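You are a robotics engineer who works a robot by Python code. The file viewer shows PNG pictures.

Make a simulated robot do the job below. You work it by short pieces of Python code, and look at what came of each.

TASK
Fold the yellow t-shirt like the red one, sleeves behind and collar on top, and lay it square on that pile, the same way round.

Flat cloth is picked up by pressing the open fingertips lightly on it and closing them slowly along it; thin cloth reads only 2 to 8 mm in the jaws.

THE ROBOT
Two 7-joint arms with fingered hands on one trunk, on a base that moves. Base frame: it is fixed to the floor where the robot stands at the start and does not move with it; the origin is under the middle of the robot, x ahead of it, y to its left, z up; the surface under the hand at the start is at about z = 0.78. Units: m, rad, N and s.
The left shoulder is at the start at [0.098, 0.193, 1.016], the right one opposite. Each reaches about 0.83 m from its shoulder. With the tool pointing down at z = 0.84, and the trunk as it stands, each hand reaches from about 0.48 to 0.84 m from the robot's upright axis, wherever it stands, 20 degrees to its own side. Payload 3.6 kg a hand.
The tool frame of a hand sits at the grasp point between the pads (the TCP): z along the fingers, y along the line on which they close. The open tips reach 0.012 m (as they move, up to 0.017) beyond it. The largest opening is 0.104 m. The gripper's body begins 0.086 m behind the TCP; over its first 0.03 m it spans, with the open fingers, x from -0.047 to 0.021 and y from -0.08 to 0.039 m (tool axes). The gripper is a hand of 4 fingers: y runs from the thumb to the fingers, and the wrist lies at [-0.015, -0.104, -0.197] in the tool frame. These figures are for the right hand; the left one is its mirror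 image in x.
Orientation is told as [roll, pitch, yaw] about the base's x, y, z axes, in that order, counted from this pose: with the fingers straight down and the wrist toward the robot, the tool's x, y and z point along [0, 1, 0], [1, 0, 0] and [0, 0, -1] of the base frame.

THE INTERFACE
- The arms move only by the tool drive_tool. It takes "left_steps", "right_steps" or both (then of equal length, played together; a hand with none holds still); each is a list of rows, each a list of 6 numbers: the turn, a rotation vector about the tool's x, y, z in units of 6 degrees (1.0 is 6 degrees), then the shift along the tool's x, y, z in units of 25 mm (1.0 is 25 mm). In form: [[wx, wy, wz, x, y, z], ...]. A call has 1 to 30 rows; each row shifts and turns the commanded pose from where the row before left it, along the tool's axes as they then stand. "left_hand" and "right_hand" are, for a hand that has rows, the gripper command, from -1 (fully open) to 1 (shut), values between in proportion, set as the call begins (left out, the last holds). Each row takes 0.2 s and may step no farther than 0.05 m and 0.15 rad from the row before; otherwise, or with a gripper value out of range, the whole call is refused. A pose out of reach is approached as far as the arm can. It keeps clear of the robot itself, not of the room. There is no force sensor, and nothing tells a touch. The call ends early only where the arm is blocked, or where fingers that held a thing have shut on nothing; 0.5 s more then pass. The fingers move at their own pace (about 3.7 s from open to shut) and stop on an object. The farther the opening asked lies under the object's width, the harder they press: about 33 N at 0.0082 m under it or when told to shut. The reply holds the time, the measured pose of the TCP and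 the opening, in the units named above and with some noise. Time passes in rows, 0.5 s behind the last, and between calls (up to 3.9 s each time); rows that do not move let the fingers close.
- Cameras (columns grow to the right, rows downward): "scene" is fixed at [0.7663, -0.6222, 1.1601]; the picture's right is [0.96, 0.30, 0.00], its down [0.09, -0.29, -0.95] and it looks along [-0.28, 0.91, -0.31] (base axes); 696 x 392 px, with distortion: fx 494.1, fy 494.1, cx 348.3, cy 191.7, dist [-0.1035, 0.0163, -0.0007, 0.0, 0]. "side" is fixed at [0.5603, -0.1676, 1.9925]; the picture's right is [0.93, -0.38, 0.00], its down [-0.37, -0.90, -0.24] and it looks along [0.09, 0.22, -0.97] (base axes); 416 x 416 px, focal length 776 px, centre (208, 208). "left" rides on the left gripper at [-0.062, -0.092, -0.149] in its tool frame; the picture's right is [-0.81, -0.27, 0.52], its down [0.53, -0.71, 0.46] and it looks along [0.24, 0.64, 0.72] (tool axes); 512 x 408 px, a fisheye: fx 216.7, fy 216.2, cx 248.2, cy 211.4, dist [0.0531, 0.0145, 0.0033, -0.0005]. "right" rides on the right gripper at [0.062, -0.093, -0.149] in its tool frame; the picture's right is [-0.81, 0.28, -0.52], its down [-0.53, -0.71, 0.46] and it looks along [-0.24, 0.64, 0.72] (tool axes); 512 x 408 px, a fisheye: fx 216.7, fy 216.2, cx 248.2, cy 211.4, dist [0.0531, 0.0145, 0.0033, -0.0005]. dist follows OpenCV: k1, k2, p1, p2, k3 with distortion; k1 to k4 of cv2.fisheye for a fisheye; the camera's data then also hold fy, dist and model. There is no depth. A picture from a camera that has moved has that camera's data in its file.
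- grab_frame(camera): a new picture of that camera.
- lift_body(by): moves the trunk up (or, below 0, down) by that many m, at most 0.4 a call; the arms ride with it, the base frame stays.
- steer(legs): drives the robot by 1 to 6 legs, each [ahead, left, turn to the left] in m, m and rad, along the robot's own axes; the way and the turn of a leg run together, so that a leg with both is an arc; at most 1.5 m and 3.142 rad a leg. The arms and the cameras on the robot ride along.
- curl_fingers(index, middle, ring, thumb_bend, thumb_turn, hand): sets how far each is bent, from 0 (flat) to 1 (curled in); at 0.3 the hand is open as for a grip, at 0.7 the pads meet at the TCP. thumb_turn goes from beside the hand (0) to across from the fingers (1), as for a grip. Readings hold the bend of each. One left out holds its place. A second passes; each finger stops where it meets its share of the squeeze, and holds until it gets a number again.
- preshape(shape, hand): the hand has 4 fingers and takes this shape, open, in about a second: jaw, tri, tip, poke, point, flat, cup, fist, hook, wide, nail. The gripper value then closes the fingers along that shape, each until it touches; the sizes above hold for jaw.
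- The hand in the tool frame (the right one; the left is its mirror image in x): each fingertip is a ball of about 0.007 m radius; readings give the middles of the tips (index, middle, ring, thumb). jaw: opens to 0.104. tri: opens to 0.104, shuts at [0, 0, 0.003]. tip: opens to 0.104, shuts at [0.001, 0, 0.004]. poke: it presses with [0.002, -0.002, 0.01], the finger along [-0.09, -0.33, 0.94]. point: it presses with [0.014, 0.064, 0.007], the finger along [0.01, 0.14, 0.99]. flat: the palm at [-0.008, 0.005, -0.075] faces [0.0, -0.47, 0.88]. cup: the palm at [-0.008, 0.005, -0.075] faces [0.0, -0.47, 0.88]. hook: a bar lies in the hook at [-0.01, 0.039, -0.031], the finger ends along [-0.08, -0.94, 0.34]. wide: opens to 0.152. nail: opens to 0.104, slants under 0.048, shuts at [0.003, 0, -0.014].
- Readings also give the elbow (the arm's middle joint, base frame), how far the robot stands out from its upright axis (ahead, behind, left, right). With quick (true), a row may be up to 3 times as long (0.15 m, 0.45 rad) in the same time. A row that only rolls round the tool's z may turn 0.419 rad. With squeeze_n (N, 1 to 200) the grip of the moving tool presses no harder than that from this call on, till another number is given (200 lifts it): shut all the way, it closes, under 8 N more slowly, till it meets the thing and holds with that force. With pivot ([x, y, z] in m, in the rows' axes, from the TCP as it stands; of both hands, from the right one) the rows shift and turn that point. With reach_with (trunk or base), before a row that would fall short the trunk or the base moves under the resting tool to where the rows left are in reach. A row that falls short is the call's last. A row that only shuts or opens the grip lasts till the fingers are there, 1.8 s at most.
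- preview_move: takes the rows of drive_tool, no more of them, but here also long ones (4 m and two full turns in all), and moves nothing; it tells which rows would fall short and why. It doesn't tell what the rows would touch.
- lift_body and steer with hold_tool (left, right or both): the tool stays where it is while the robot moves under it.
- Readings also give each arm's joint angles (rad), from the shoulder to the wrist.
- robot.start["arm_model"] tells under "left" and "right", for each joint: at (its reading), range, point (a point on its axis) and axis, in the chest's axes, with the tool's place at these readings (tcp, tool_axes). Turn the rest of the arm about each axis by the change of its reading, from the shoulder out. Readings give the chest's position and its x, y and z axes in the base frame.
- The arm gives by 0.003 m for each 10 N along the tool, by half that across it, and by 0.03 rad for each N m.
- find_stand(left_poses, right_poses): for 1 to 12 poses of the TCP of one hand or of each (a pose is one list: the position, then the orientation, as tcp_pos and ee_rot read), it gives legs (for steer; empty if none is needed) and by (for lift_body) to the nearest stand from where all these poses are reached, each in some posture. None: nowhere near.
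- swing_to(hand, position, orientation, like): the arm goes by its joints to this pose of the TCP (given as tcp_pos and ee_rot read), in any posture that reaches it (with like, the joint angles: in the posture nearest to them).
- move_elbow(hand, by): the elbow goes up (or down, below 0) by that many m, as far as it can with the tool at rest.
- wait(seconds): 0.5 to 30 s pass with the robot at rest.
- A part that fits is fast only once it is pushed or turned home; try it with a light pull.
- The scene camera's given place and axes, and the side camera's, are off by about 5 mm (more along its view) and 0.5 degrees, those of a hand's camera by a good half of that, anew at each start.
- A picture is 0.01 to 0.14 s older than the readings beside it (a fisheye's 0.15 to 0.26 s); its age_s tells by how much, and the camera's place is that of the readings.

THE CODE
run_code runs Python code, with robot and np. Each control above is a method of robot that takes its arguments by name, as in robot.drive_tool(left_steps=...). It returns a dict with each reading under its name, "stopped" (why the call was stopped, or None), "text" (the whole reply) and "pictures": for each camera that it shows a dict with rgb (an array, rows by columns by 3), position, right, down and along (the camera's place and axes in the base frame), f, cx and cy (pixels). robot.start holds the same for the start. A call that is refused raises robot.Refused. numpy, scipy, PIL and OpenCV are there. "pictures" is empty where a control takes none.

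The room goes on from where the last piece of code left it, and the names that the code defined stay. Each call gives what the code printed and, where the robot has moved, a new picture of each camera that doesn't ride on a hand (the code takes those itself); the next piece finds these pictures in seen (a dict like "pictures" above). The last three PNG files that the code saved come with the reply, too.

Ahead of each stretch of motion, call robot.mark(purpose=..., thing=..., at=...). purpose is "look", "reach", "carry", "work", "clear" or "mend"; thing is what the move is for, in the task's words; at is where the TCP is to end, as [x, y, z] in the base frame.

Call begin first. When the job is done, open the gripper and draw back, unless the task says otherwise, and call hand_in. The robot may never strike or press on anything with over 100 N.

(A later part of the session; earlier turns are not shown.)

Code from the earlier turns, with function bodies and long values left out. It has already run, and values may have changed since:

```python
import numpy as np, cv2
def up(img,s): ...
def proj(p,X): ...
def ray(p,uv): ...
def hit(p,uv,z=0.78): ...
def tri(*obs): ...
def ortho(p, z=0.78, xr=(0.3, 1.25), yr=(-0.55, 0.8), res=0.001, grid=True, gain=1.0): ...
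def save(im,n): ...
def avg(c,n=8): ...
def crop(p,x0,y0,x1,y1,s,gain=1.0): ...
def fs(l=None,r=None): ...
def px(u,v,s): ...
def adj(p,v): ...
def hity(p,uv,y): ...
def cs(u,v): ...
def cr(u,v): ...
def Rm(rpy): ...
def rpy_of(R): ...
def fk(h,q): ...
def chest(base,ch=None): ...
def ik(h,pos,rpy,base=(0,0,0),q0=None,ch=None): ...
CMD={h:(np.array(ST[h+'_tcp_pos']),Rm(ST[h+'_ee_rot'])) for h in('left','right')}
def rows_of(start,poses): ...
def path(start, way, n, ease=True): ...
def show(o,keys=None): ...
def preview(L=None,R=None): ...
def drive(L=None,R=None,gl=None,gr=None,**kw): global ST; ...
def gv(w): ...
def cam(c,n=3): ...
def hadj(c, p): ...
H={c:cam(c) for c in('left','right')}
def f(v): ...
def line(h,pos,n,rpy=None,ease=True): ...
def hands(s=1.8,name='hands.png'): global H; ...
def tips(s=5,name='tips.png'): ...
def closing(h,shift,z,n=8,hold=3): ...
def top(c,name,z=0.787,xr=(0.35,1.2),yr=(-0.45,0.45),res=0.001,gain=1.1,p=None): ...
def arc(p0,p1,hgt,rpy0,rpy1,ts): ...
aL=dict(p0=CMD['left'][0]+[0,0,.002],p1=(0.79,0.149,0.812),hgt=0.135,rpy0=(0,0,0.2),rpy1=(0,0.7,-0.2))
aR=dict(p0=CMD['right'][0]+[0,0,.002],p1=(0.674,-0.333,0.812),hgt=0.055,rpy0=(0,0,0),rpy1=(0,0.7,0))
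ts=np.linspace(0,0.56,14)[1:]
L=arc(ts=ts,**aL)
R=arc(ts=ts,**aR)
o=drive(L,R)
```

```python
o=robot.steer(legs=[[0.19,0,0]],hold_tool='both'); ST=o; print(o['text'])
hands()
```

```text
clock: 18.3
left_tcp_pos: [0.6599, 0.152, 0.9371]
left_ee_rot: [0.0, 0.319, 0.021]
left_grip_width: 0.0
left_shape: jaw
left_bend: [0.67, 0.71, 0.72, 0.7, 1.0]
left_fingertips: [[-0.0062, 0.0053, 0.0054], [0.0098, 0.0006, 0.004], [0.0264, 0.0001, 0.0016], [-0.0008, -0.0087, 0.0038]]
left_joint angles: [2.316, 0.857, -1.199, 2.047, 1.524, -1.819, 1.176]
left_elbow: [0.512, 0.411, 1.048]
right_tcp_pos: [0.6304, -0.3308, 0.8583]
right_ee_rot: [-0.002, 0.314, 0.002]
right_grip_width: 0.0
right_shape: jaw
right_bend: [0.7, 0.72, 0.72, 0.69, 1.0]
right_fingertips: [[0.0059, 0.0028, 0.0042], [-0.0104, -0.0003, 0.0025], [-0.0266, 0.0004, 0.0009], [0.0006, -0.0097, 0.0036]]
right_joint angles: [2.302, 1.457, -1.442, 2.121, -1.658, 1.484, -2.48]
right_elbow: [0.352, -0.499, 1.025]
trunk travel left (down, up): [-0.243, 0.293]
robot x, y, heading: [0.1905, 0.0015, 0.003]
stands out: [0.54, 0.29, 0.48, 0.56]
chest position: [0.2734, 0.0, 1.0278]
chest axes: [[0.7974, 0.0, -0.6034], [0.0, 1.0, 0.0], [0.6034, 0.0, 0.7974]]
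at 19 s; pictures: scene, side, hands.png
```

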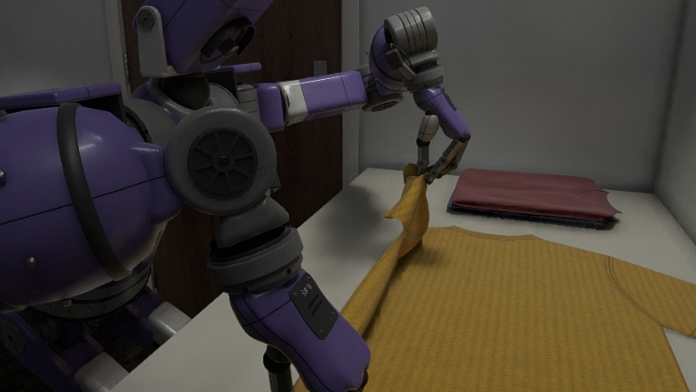

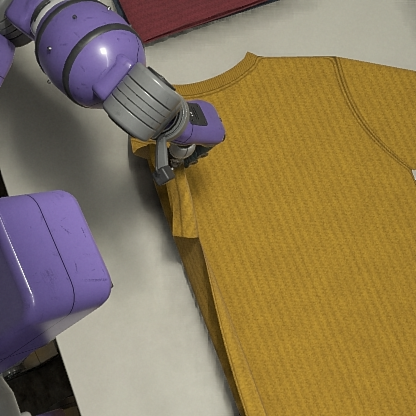

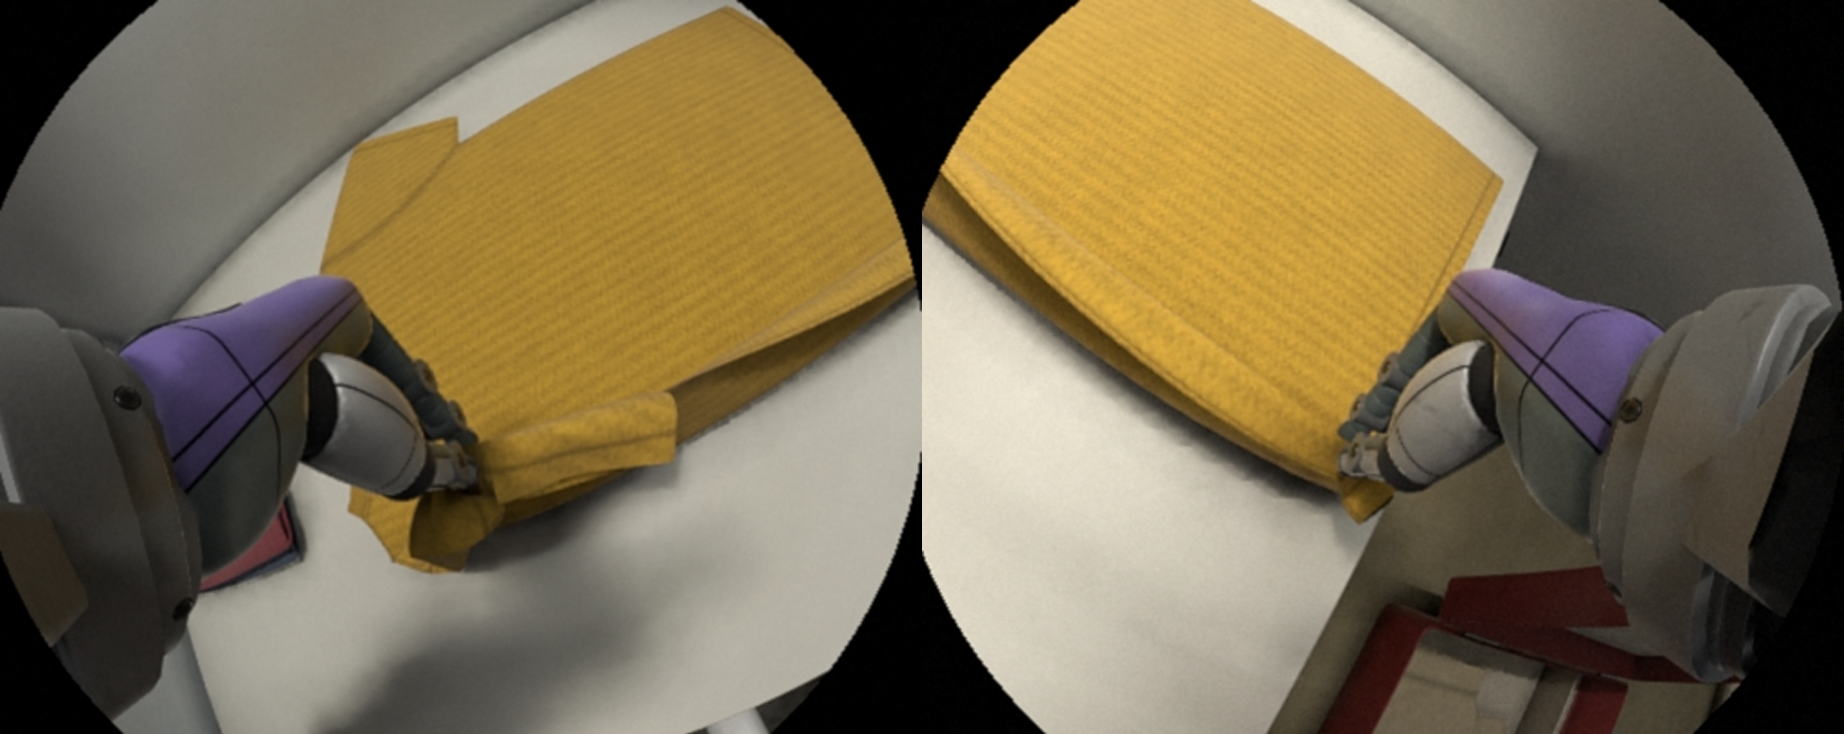

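```python
print(CMD['left'][0],CMD['right'][0])
def sync(o=None):
    o=o or ST
    for h in('left','right'): CMD[h]=(np.array(o[h+'_tcp_pos']),Rm(o[h+'_ee_rot']))
sync()
ts=np.linspace(0.56,1,11)[1:]
L=arc(ts=ts,**aL); R=arc(ts=ts,**aR)
print(preview(L,R))
o=drive(L,R); show(o)
hands(); top('side','t.png')
```

```text
[0.65820999 0.15167191 0.93729521] [ 0.62849335 -0.33096845  0.85871223]
every row is in reach
left fingertips at the last pose, as now bent (base frame): [[0.789, 0.142, 0.805], [0.79, 0.159, 0.808], [0.795, 0.175, 0.811], [0.781, 0.15, 0.814]]
right fingertips at the last pose, as now bent (base frame): [[0.674, -0.327, 0.807], [0.672, -0.343, 0.81], [0.673, -0.36, 0.811], [0.664, -0.332, 0.816]]
stopped : None
clock : 21.2
left_tcp_pos : [0.7902, 0.149, 0.8117]
left_ee_rot : [-0.002, 0.7, -0.201]
left_grip_width : 0.0
left_fingertips : [[-0.0062, 0.0053, 0.0054], [0.0098, 0.0006, 0.004], [0.0264, 0.0001, 0.0016], [-0.0008, -0.0087, 0.0038]]
left_elbow : [0.586, 0.292, 1.001]
right_tcp_pos : [0.6741, -0.3329, 0.8122]
right_ee_rot : [-0.002, 0.696, -0.002]
right_grip_width : 0.0
right_fingertips : [[0.0059, 0.0028, 0.0042], [-0.0104, -0.0003, 0.0025], [-0.0266, 0.0004, 0.0009], [0.001, -0.009, 0.0028]]
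right_elbow : [0.454, -0.459, 1.016]
robot x, y, heading : [0.1906, 0.0015, 0.003]
chest position : [0.2731, 0.0001, 1.0285]
at 21 s; pictures: scene, side, hands.png, t.png
```

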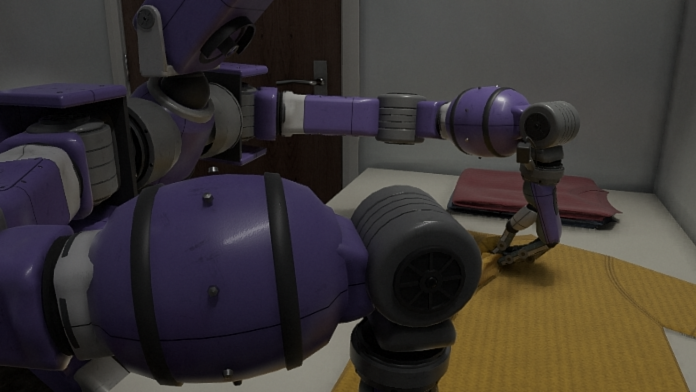

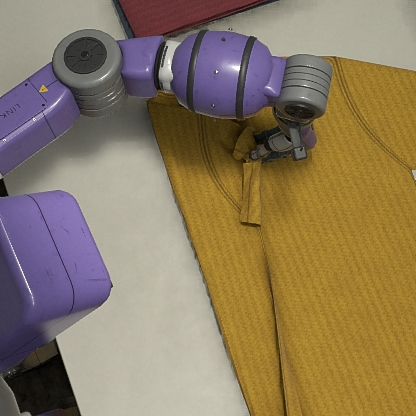

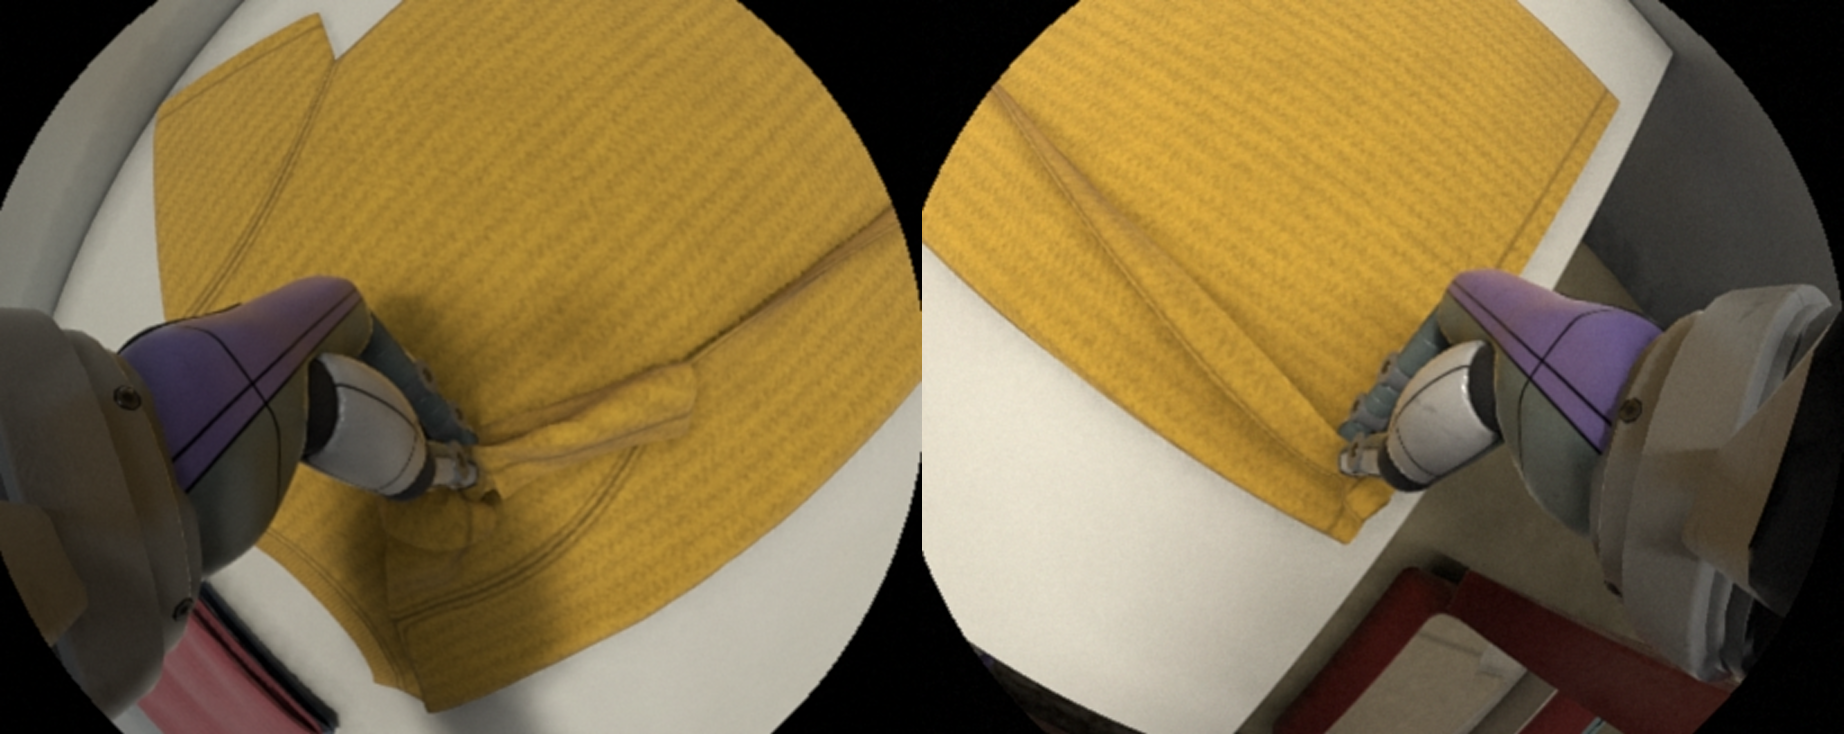

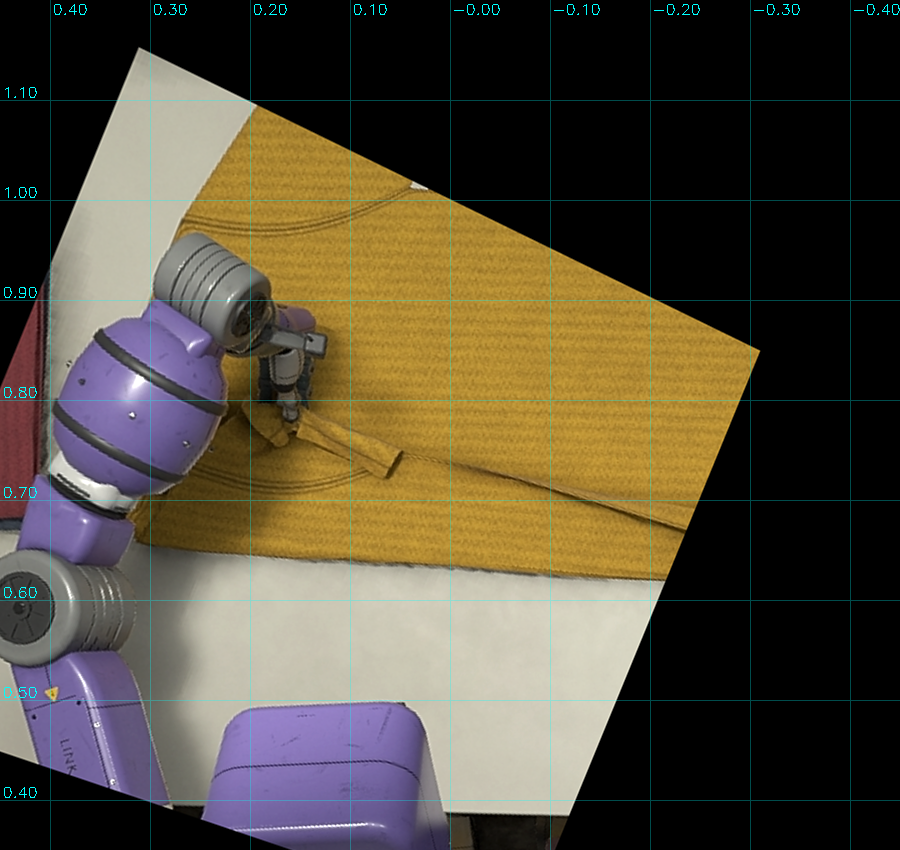

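```python
a=[ortho(H[c],0.79,(0.55,1.1),(-0.42,0.42),0.001,gain=1.1) for c in('left','right')]
save(np.hstack(a),'t2.png')
```

```text
at 21 s; pictures: t2.png
```

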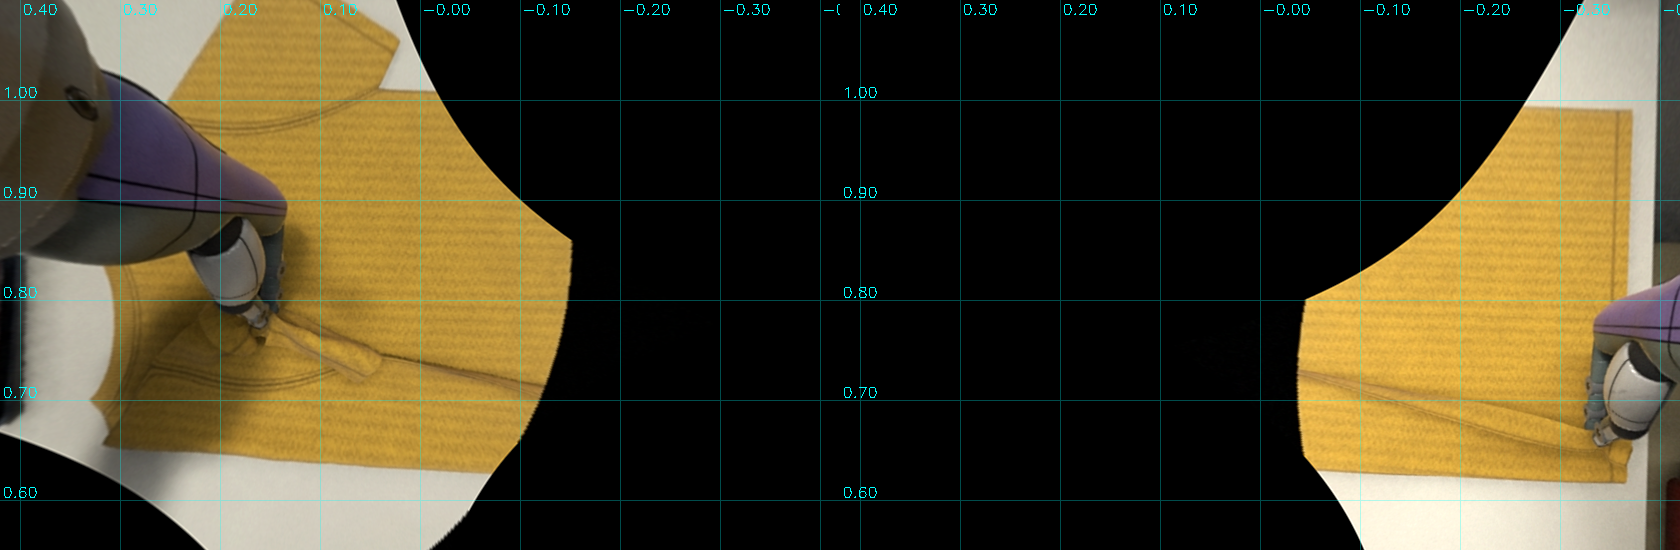

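```python
L=path(CMD['left'],[((0.772,0.154,0.835),(0,0.7,-0.2)),((0.760,0.157,0.815),(0,0.7,-0.2))],6)
R=path(CMD['right'],[((0.665,-0.333,0.822),(0,0.7,0)),((0.659,-0.333,0.813),(0,0.7,0))],6)
o=drive(L,R); show(o,['stopped','left_tcp_pos','right_tcp_pos'])
hands(); top('side','t.png')
save(np.hstack([ortho(H[c],0.79,(0.55,1.1),(-0.42,0.42),0.001,gain=1.1) for c in('left','right')]),'t2.png')
```

```text
stopped : None
left_tcp_pos : [0.7598, 0.1562, 0.8148]
right_tcp_pos : [0.6589, -0.3328, 0.8129]
at 23 s; pictures: scene, side, hands.png, t.png, t2.png
```

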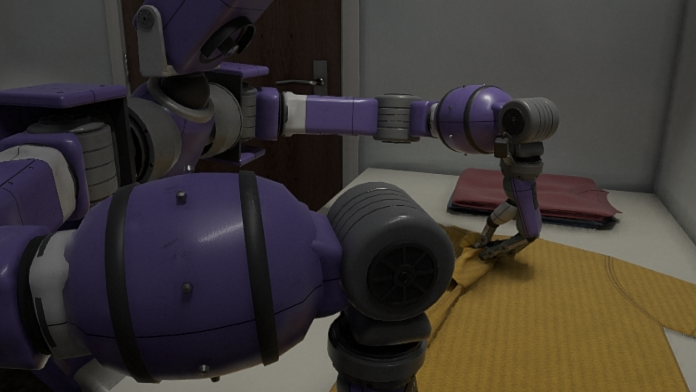

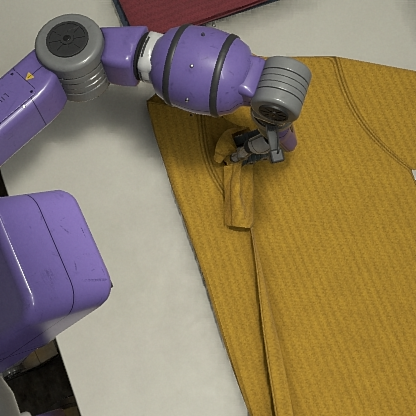

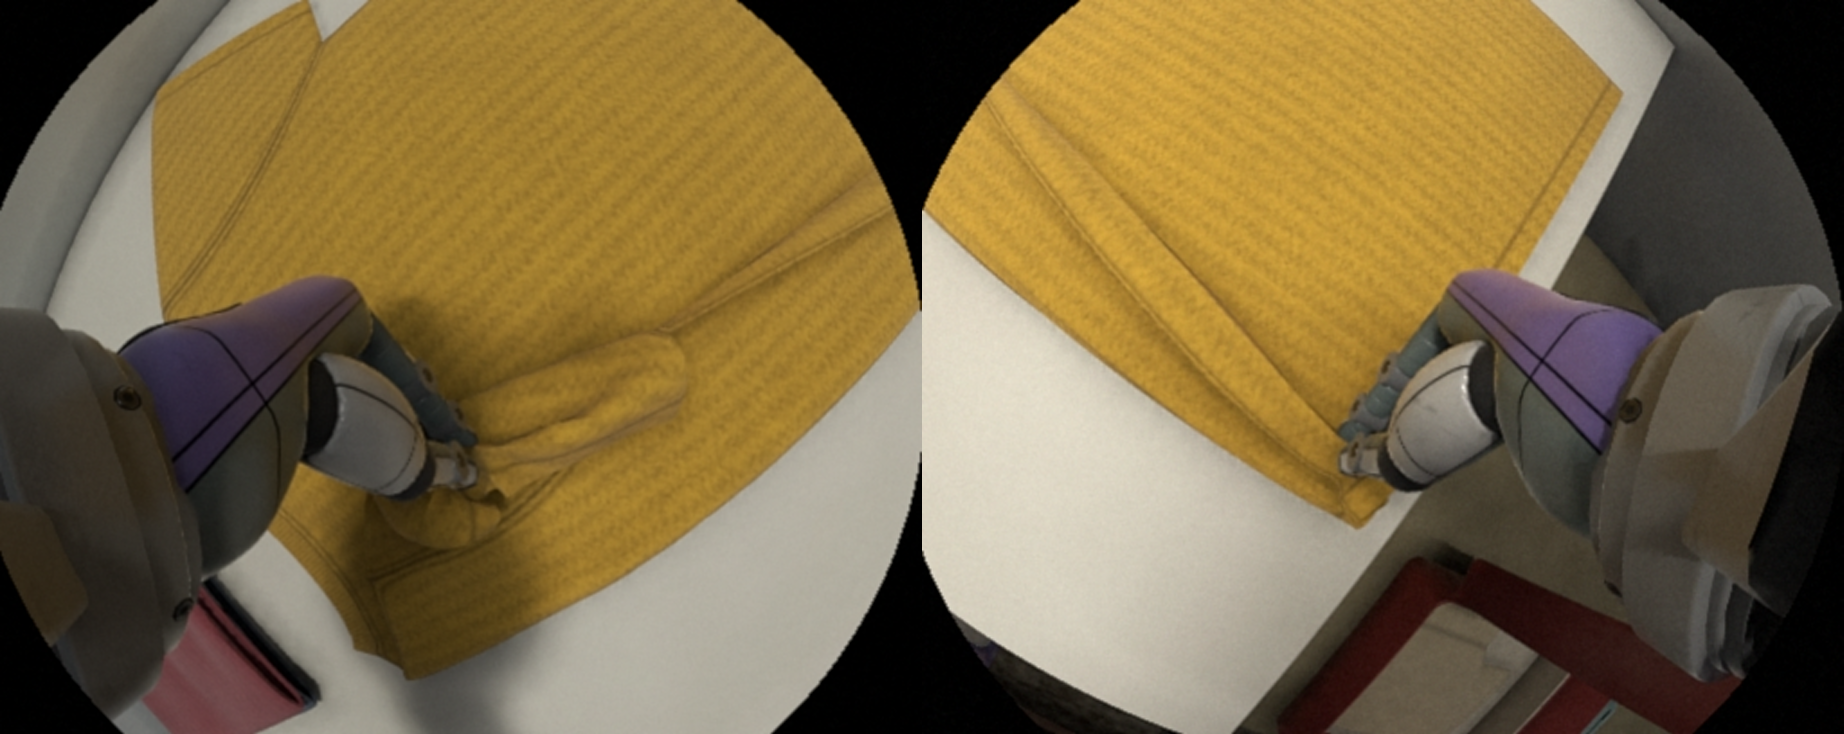

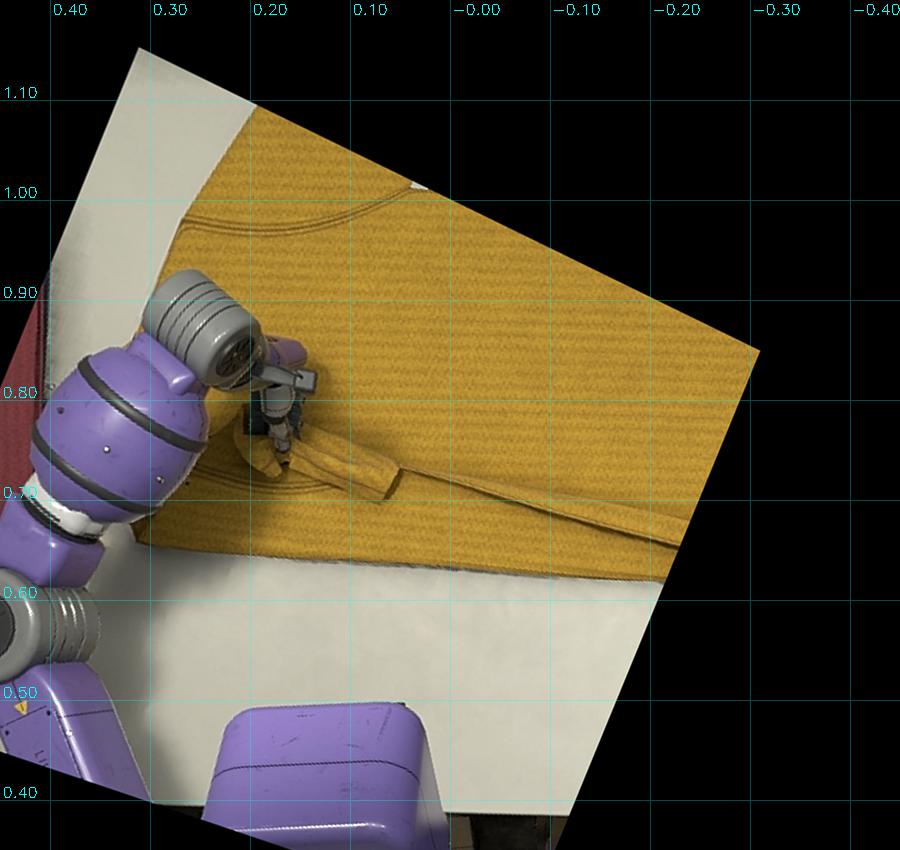

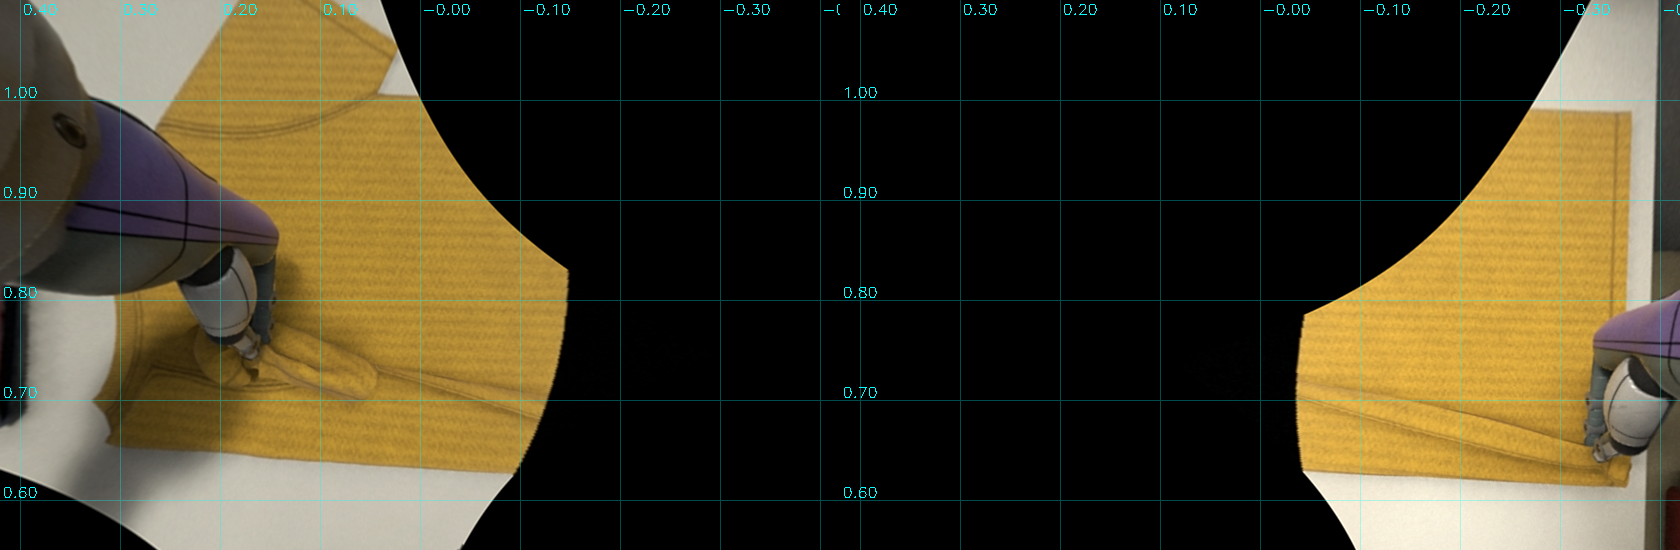

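```python
robot.mark(purpose='work',thing='lay the near fold of the yellow t-shirt on its line',at=[0.77,0.153,0.812])
L=path(CMD['left'],[((0.735,0.156,0.885),(0,0.55,-0.1)),((0.675,0.156,0.93),(0,0.4,0.0))],8)
R=path(CMD['right'],[((0.655,-0.333,0.835),(0,0.6,0)),((0.635,-0.332,0.855),(0,0.45,0))],8)
L+=path(L[-1],[((0.725,0.155,0.885),(0,0.55,-0.03)),((0.76,0.154,0.835),(0,0.67,-0.05)),((0.768,0.154,0.812),(0,0.7,-0.05))],10)
R+=path(R[-1],[((0.653,-0.333,0.838),(0,0.58,0)),((0.664,-0.333,0.82),(0,0.68,0)),((0.667,-0.333,0.812),(0,0.7,0))],10)
print(preview(L,R))
o=drive(L,R); show(o,['stopped','left_tcp_pos','right_tcp_pos'])
hands(); top('side','t.png')
save(np.hstack([ortho(H[c],0.79,(0.55,1.1),(-0.42,0.42),0.001,gain=1.1) for c in('left','right')]),'t2.png')
```

```text
every row is in reach
left fingertips at the last pose, as now bent (base frame): [[0.768, 0.147, 0.805], [0.767, 0.164, 0.808], [0.769, 0.181, 0.811], [0.759, 0.153, 0.814]]
right fingertips at the last pose, as now bent (base frame): [[0.666, -0.327, 0.807], [0.665, -0.343, 0.81], [0.666, -0.36, 0.811], [0.658, -0.332, 0.816]]
stopped : None
left_tcp_pos : [0.7685, 0.1536, 0.8118]
right_tcp_pos : [0.6671, -0.3331, 0.8115]
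at 27 s; pictures: scene, side, hands.png, t.png, t2.png
```

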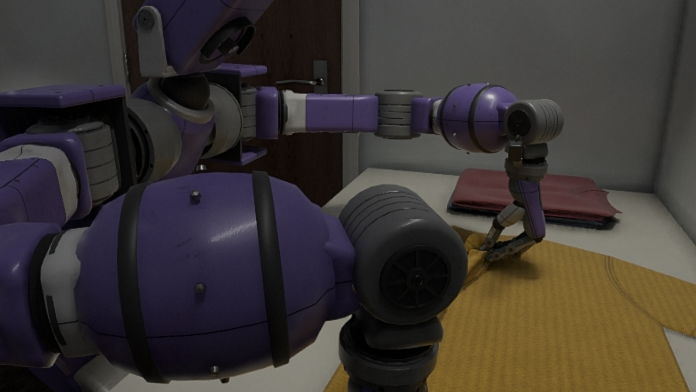

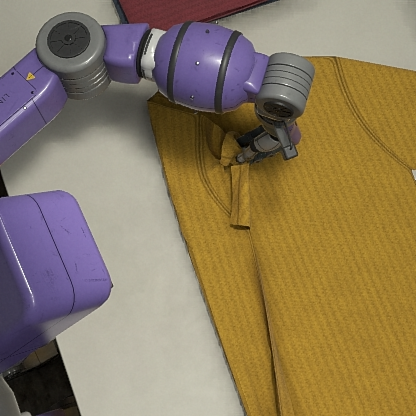

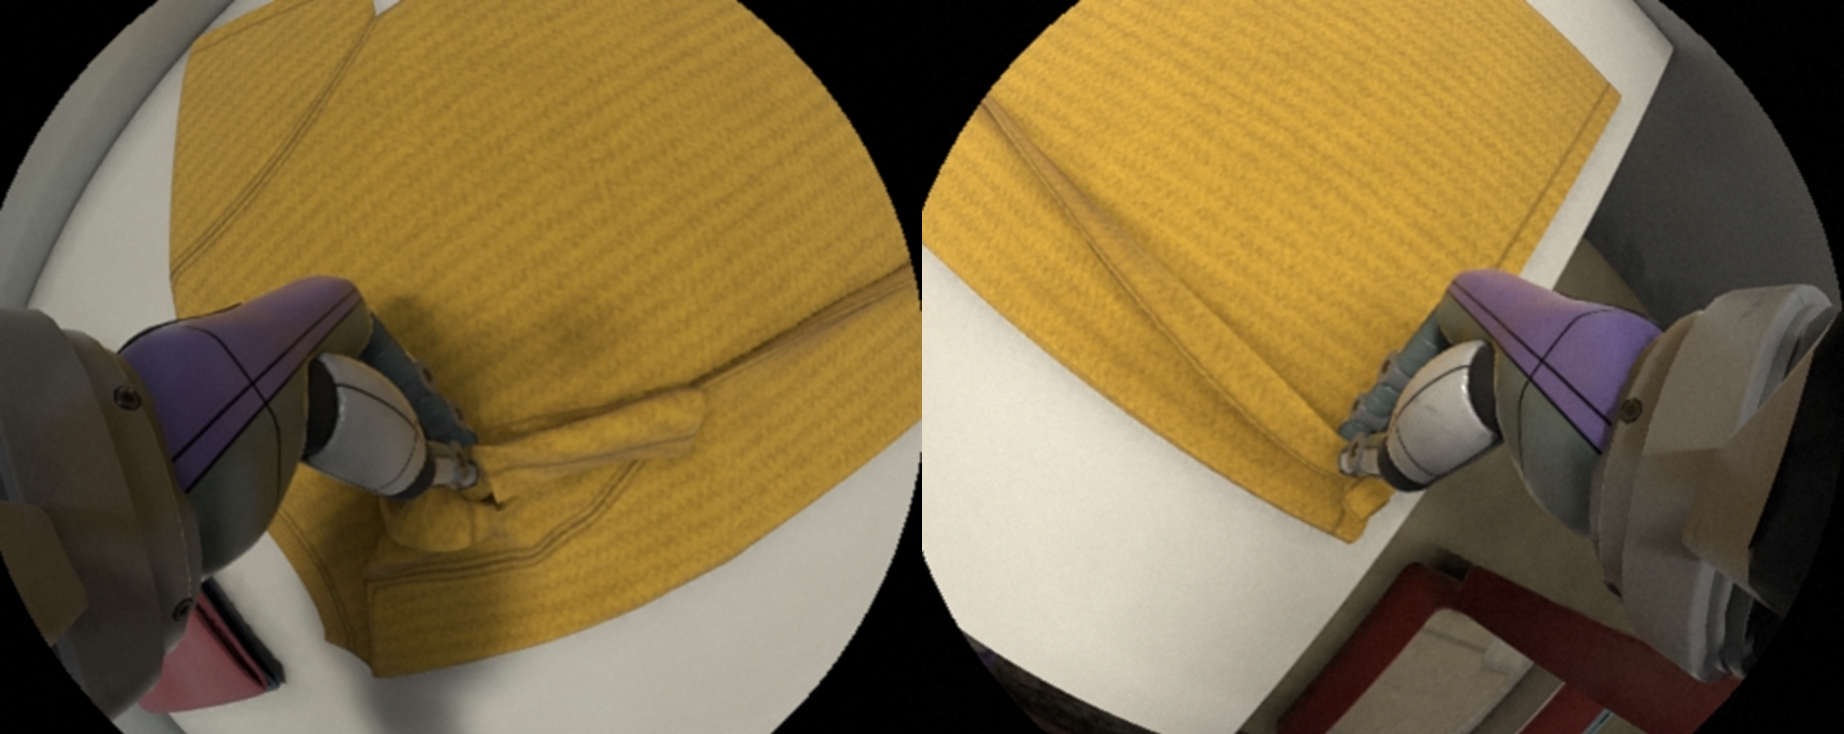

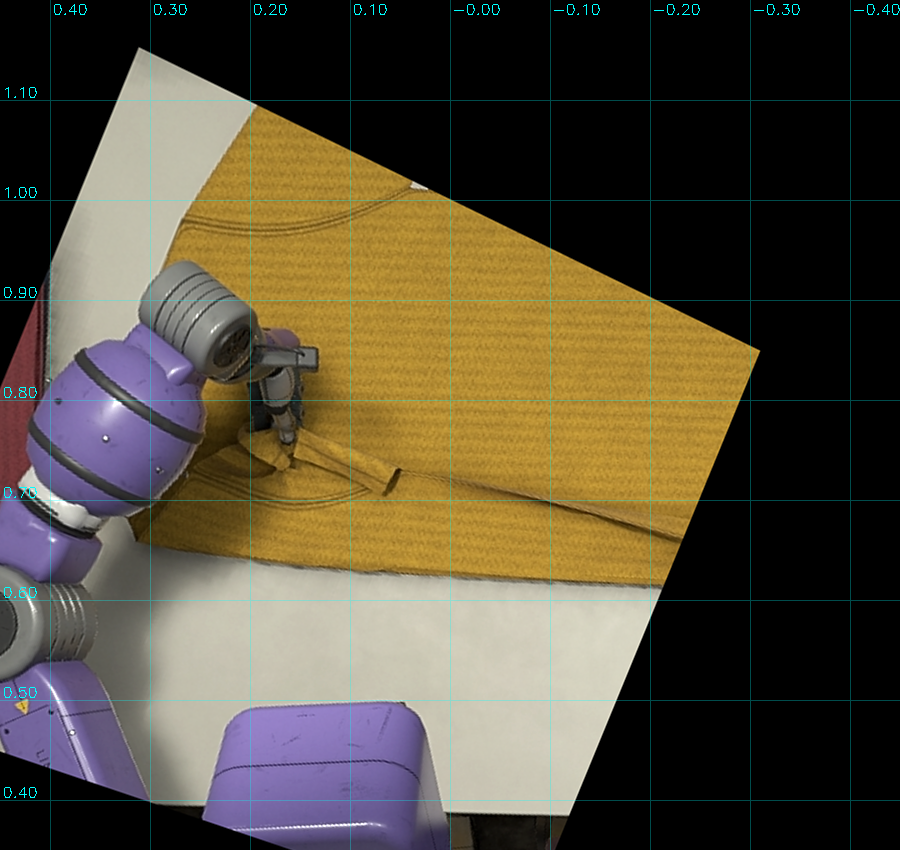

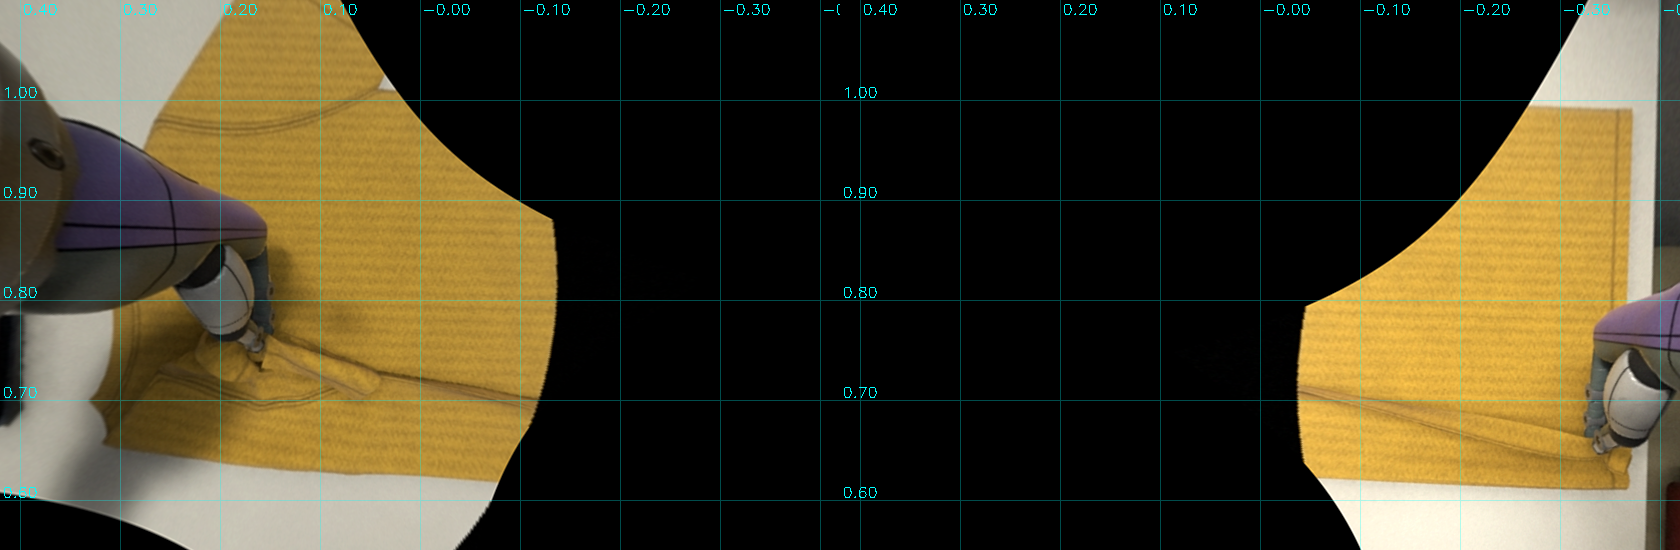

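```python
def seq(xs,ys,zs,ps,yaws,rolls=None):
    n=len(xs); f=lambda a: np.broadcast_to(np.array(a,float),(n,))
    return [(np.array([x,y,z]),Rm((r,p,w))) for x,y,z,p,w,r in zip(xs,f(ys),f(zs),f(ps),f(yaws),f(0 if rolls is None else rolls))]
dx=np.array([0,0.001,0.005,0.012,0.022,0.034,0.048,0.062,0.076,0.09,0.104,0.116])
zs=np.array([0.812,0.812,0.811,0.809,0.807,0.806,0.805,0.805,0.805,0.807,0.815,0.83])
ps=np.array([0.6,0.48,0.35,0.22,0.1,0,-0.05,-0.08,-0.08,-0.08,-0.08,-0.08])
L=seq(0.768+dx,0.154-0.2*dx,zs,ps,-0.05); R=seq(0.667+dx,-0.333,zs,ps,0)
print(preview(L,R))
robot.mark(purpose='clear',thing='near flap of the yellow t-shirt',at=[0.884,0.131,0.83])
o=drive(L,R,gv(0.042),gv(0.042)); show(o)
hands(); top('side','t.png')
```

```text
every row is in reach
left fingertips at the last pose, as now bent (base frame): [[0.889, 0.124, 0.826], [0.886, 0.141, 0.826], [0.885, 0.158, 0.829], [0.876, 0.13, 0.826]]
right fingertips at the last pose, as now bent (base frame): [[0.786, -0.327, 0.827], [0.783, -0.343, 0.827], [0.783, -0.36, 0.829], [0.774, -0.332, 0.827]]
stopped : None
clock : 30.3
left_tcp_pos : [0.8843, 0.131, 0.8299]
left_ee_rot : [0.002, -0.077, -0.052]
left_grip_width : 0.0426
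left_fingertips : [[-0.0057, 0.0276, 0.0045], [0.0112, 0.0281, 0.0039], [0.028, 0.0291, 0.0003], [-0.0006, -0.0303, 0.0033]]
left_elbow : [0.558, 0.352, 0.995]
right_tcp_pos : [0.7825, -0.3327, 0.8304]
right_ee_rot : [0.002, -0.077, -0.002]
right_grip_width : 0.0422
right_fingertips : [[0.0057, 0.0279, 0.0036], [-0.0106, 0.0281, 0.004], [-0.0282, 0.028, -0.0008], [-0.0004, -0.0292, 0.0034]]
right_elbow : [0.407, -0.483, 1.012]
robot x, y, heading : [0.1905, 0.0015, 0.003]
chest position : [0.2736, 0.0001, 1.0268]
at 30 s; pictures: scene, side, hands.png, t.png
```

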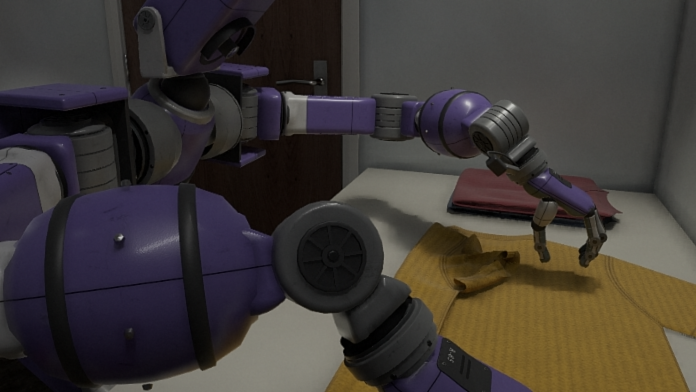

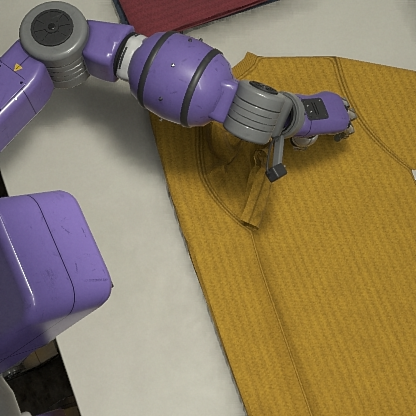

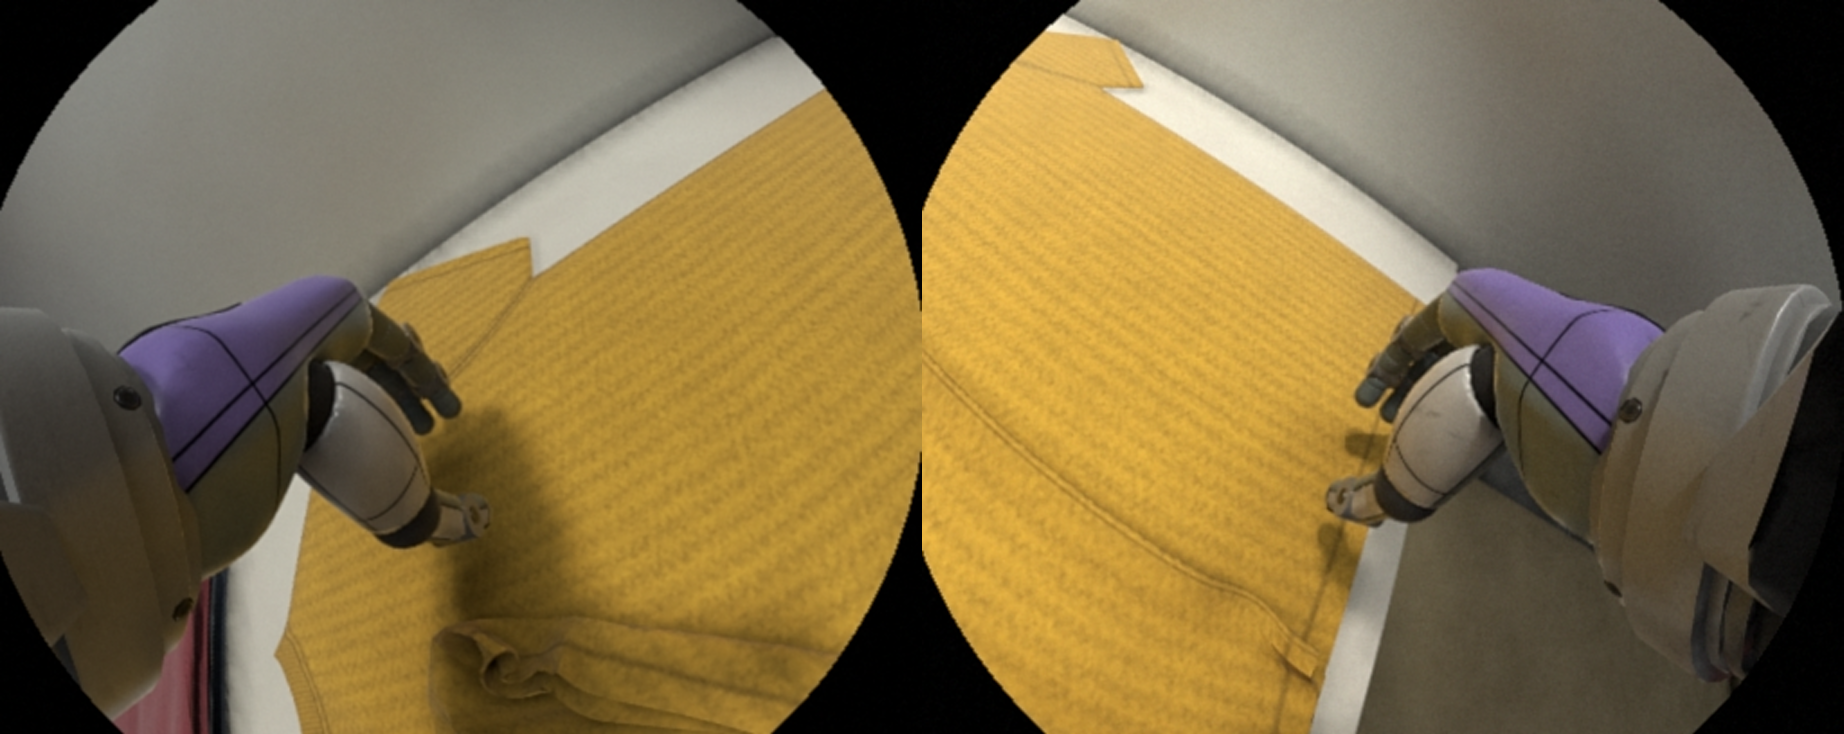

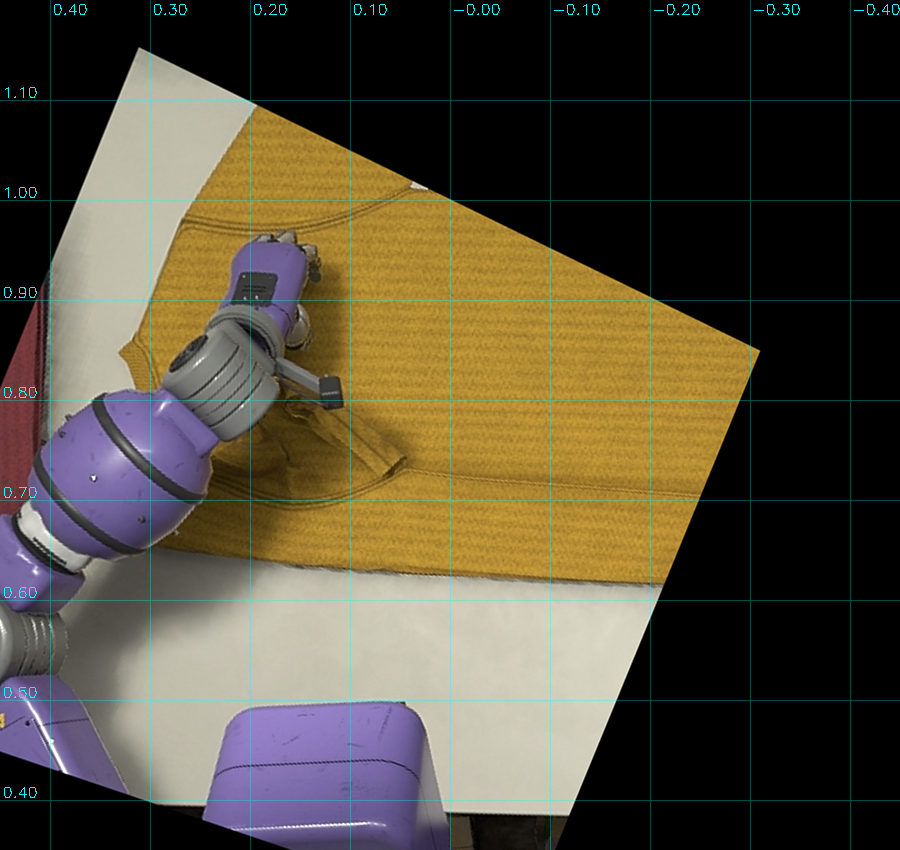

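```python
Sc=cam('scene',6); Sd=cam('side',6); H={c:cam(c,6) for c in('left','right')}
save(crop(Sc,400,210,560,310,9,2.0),'c1.png')
save(np.hstack([crop(H['left'],210,308,450,408,5,1.5),crop(H['right'],150,308,250,408,5,1.2)]),'c2.png')
save(crop(Sd,170,100,310,250,7,1.5),'c3.png')
```

```text
at 30 s; pictures: c1.png, c2.png, c3.png
```

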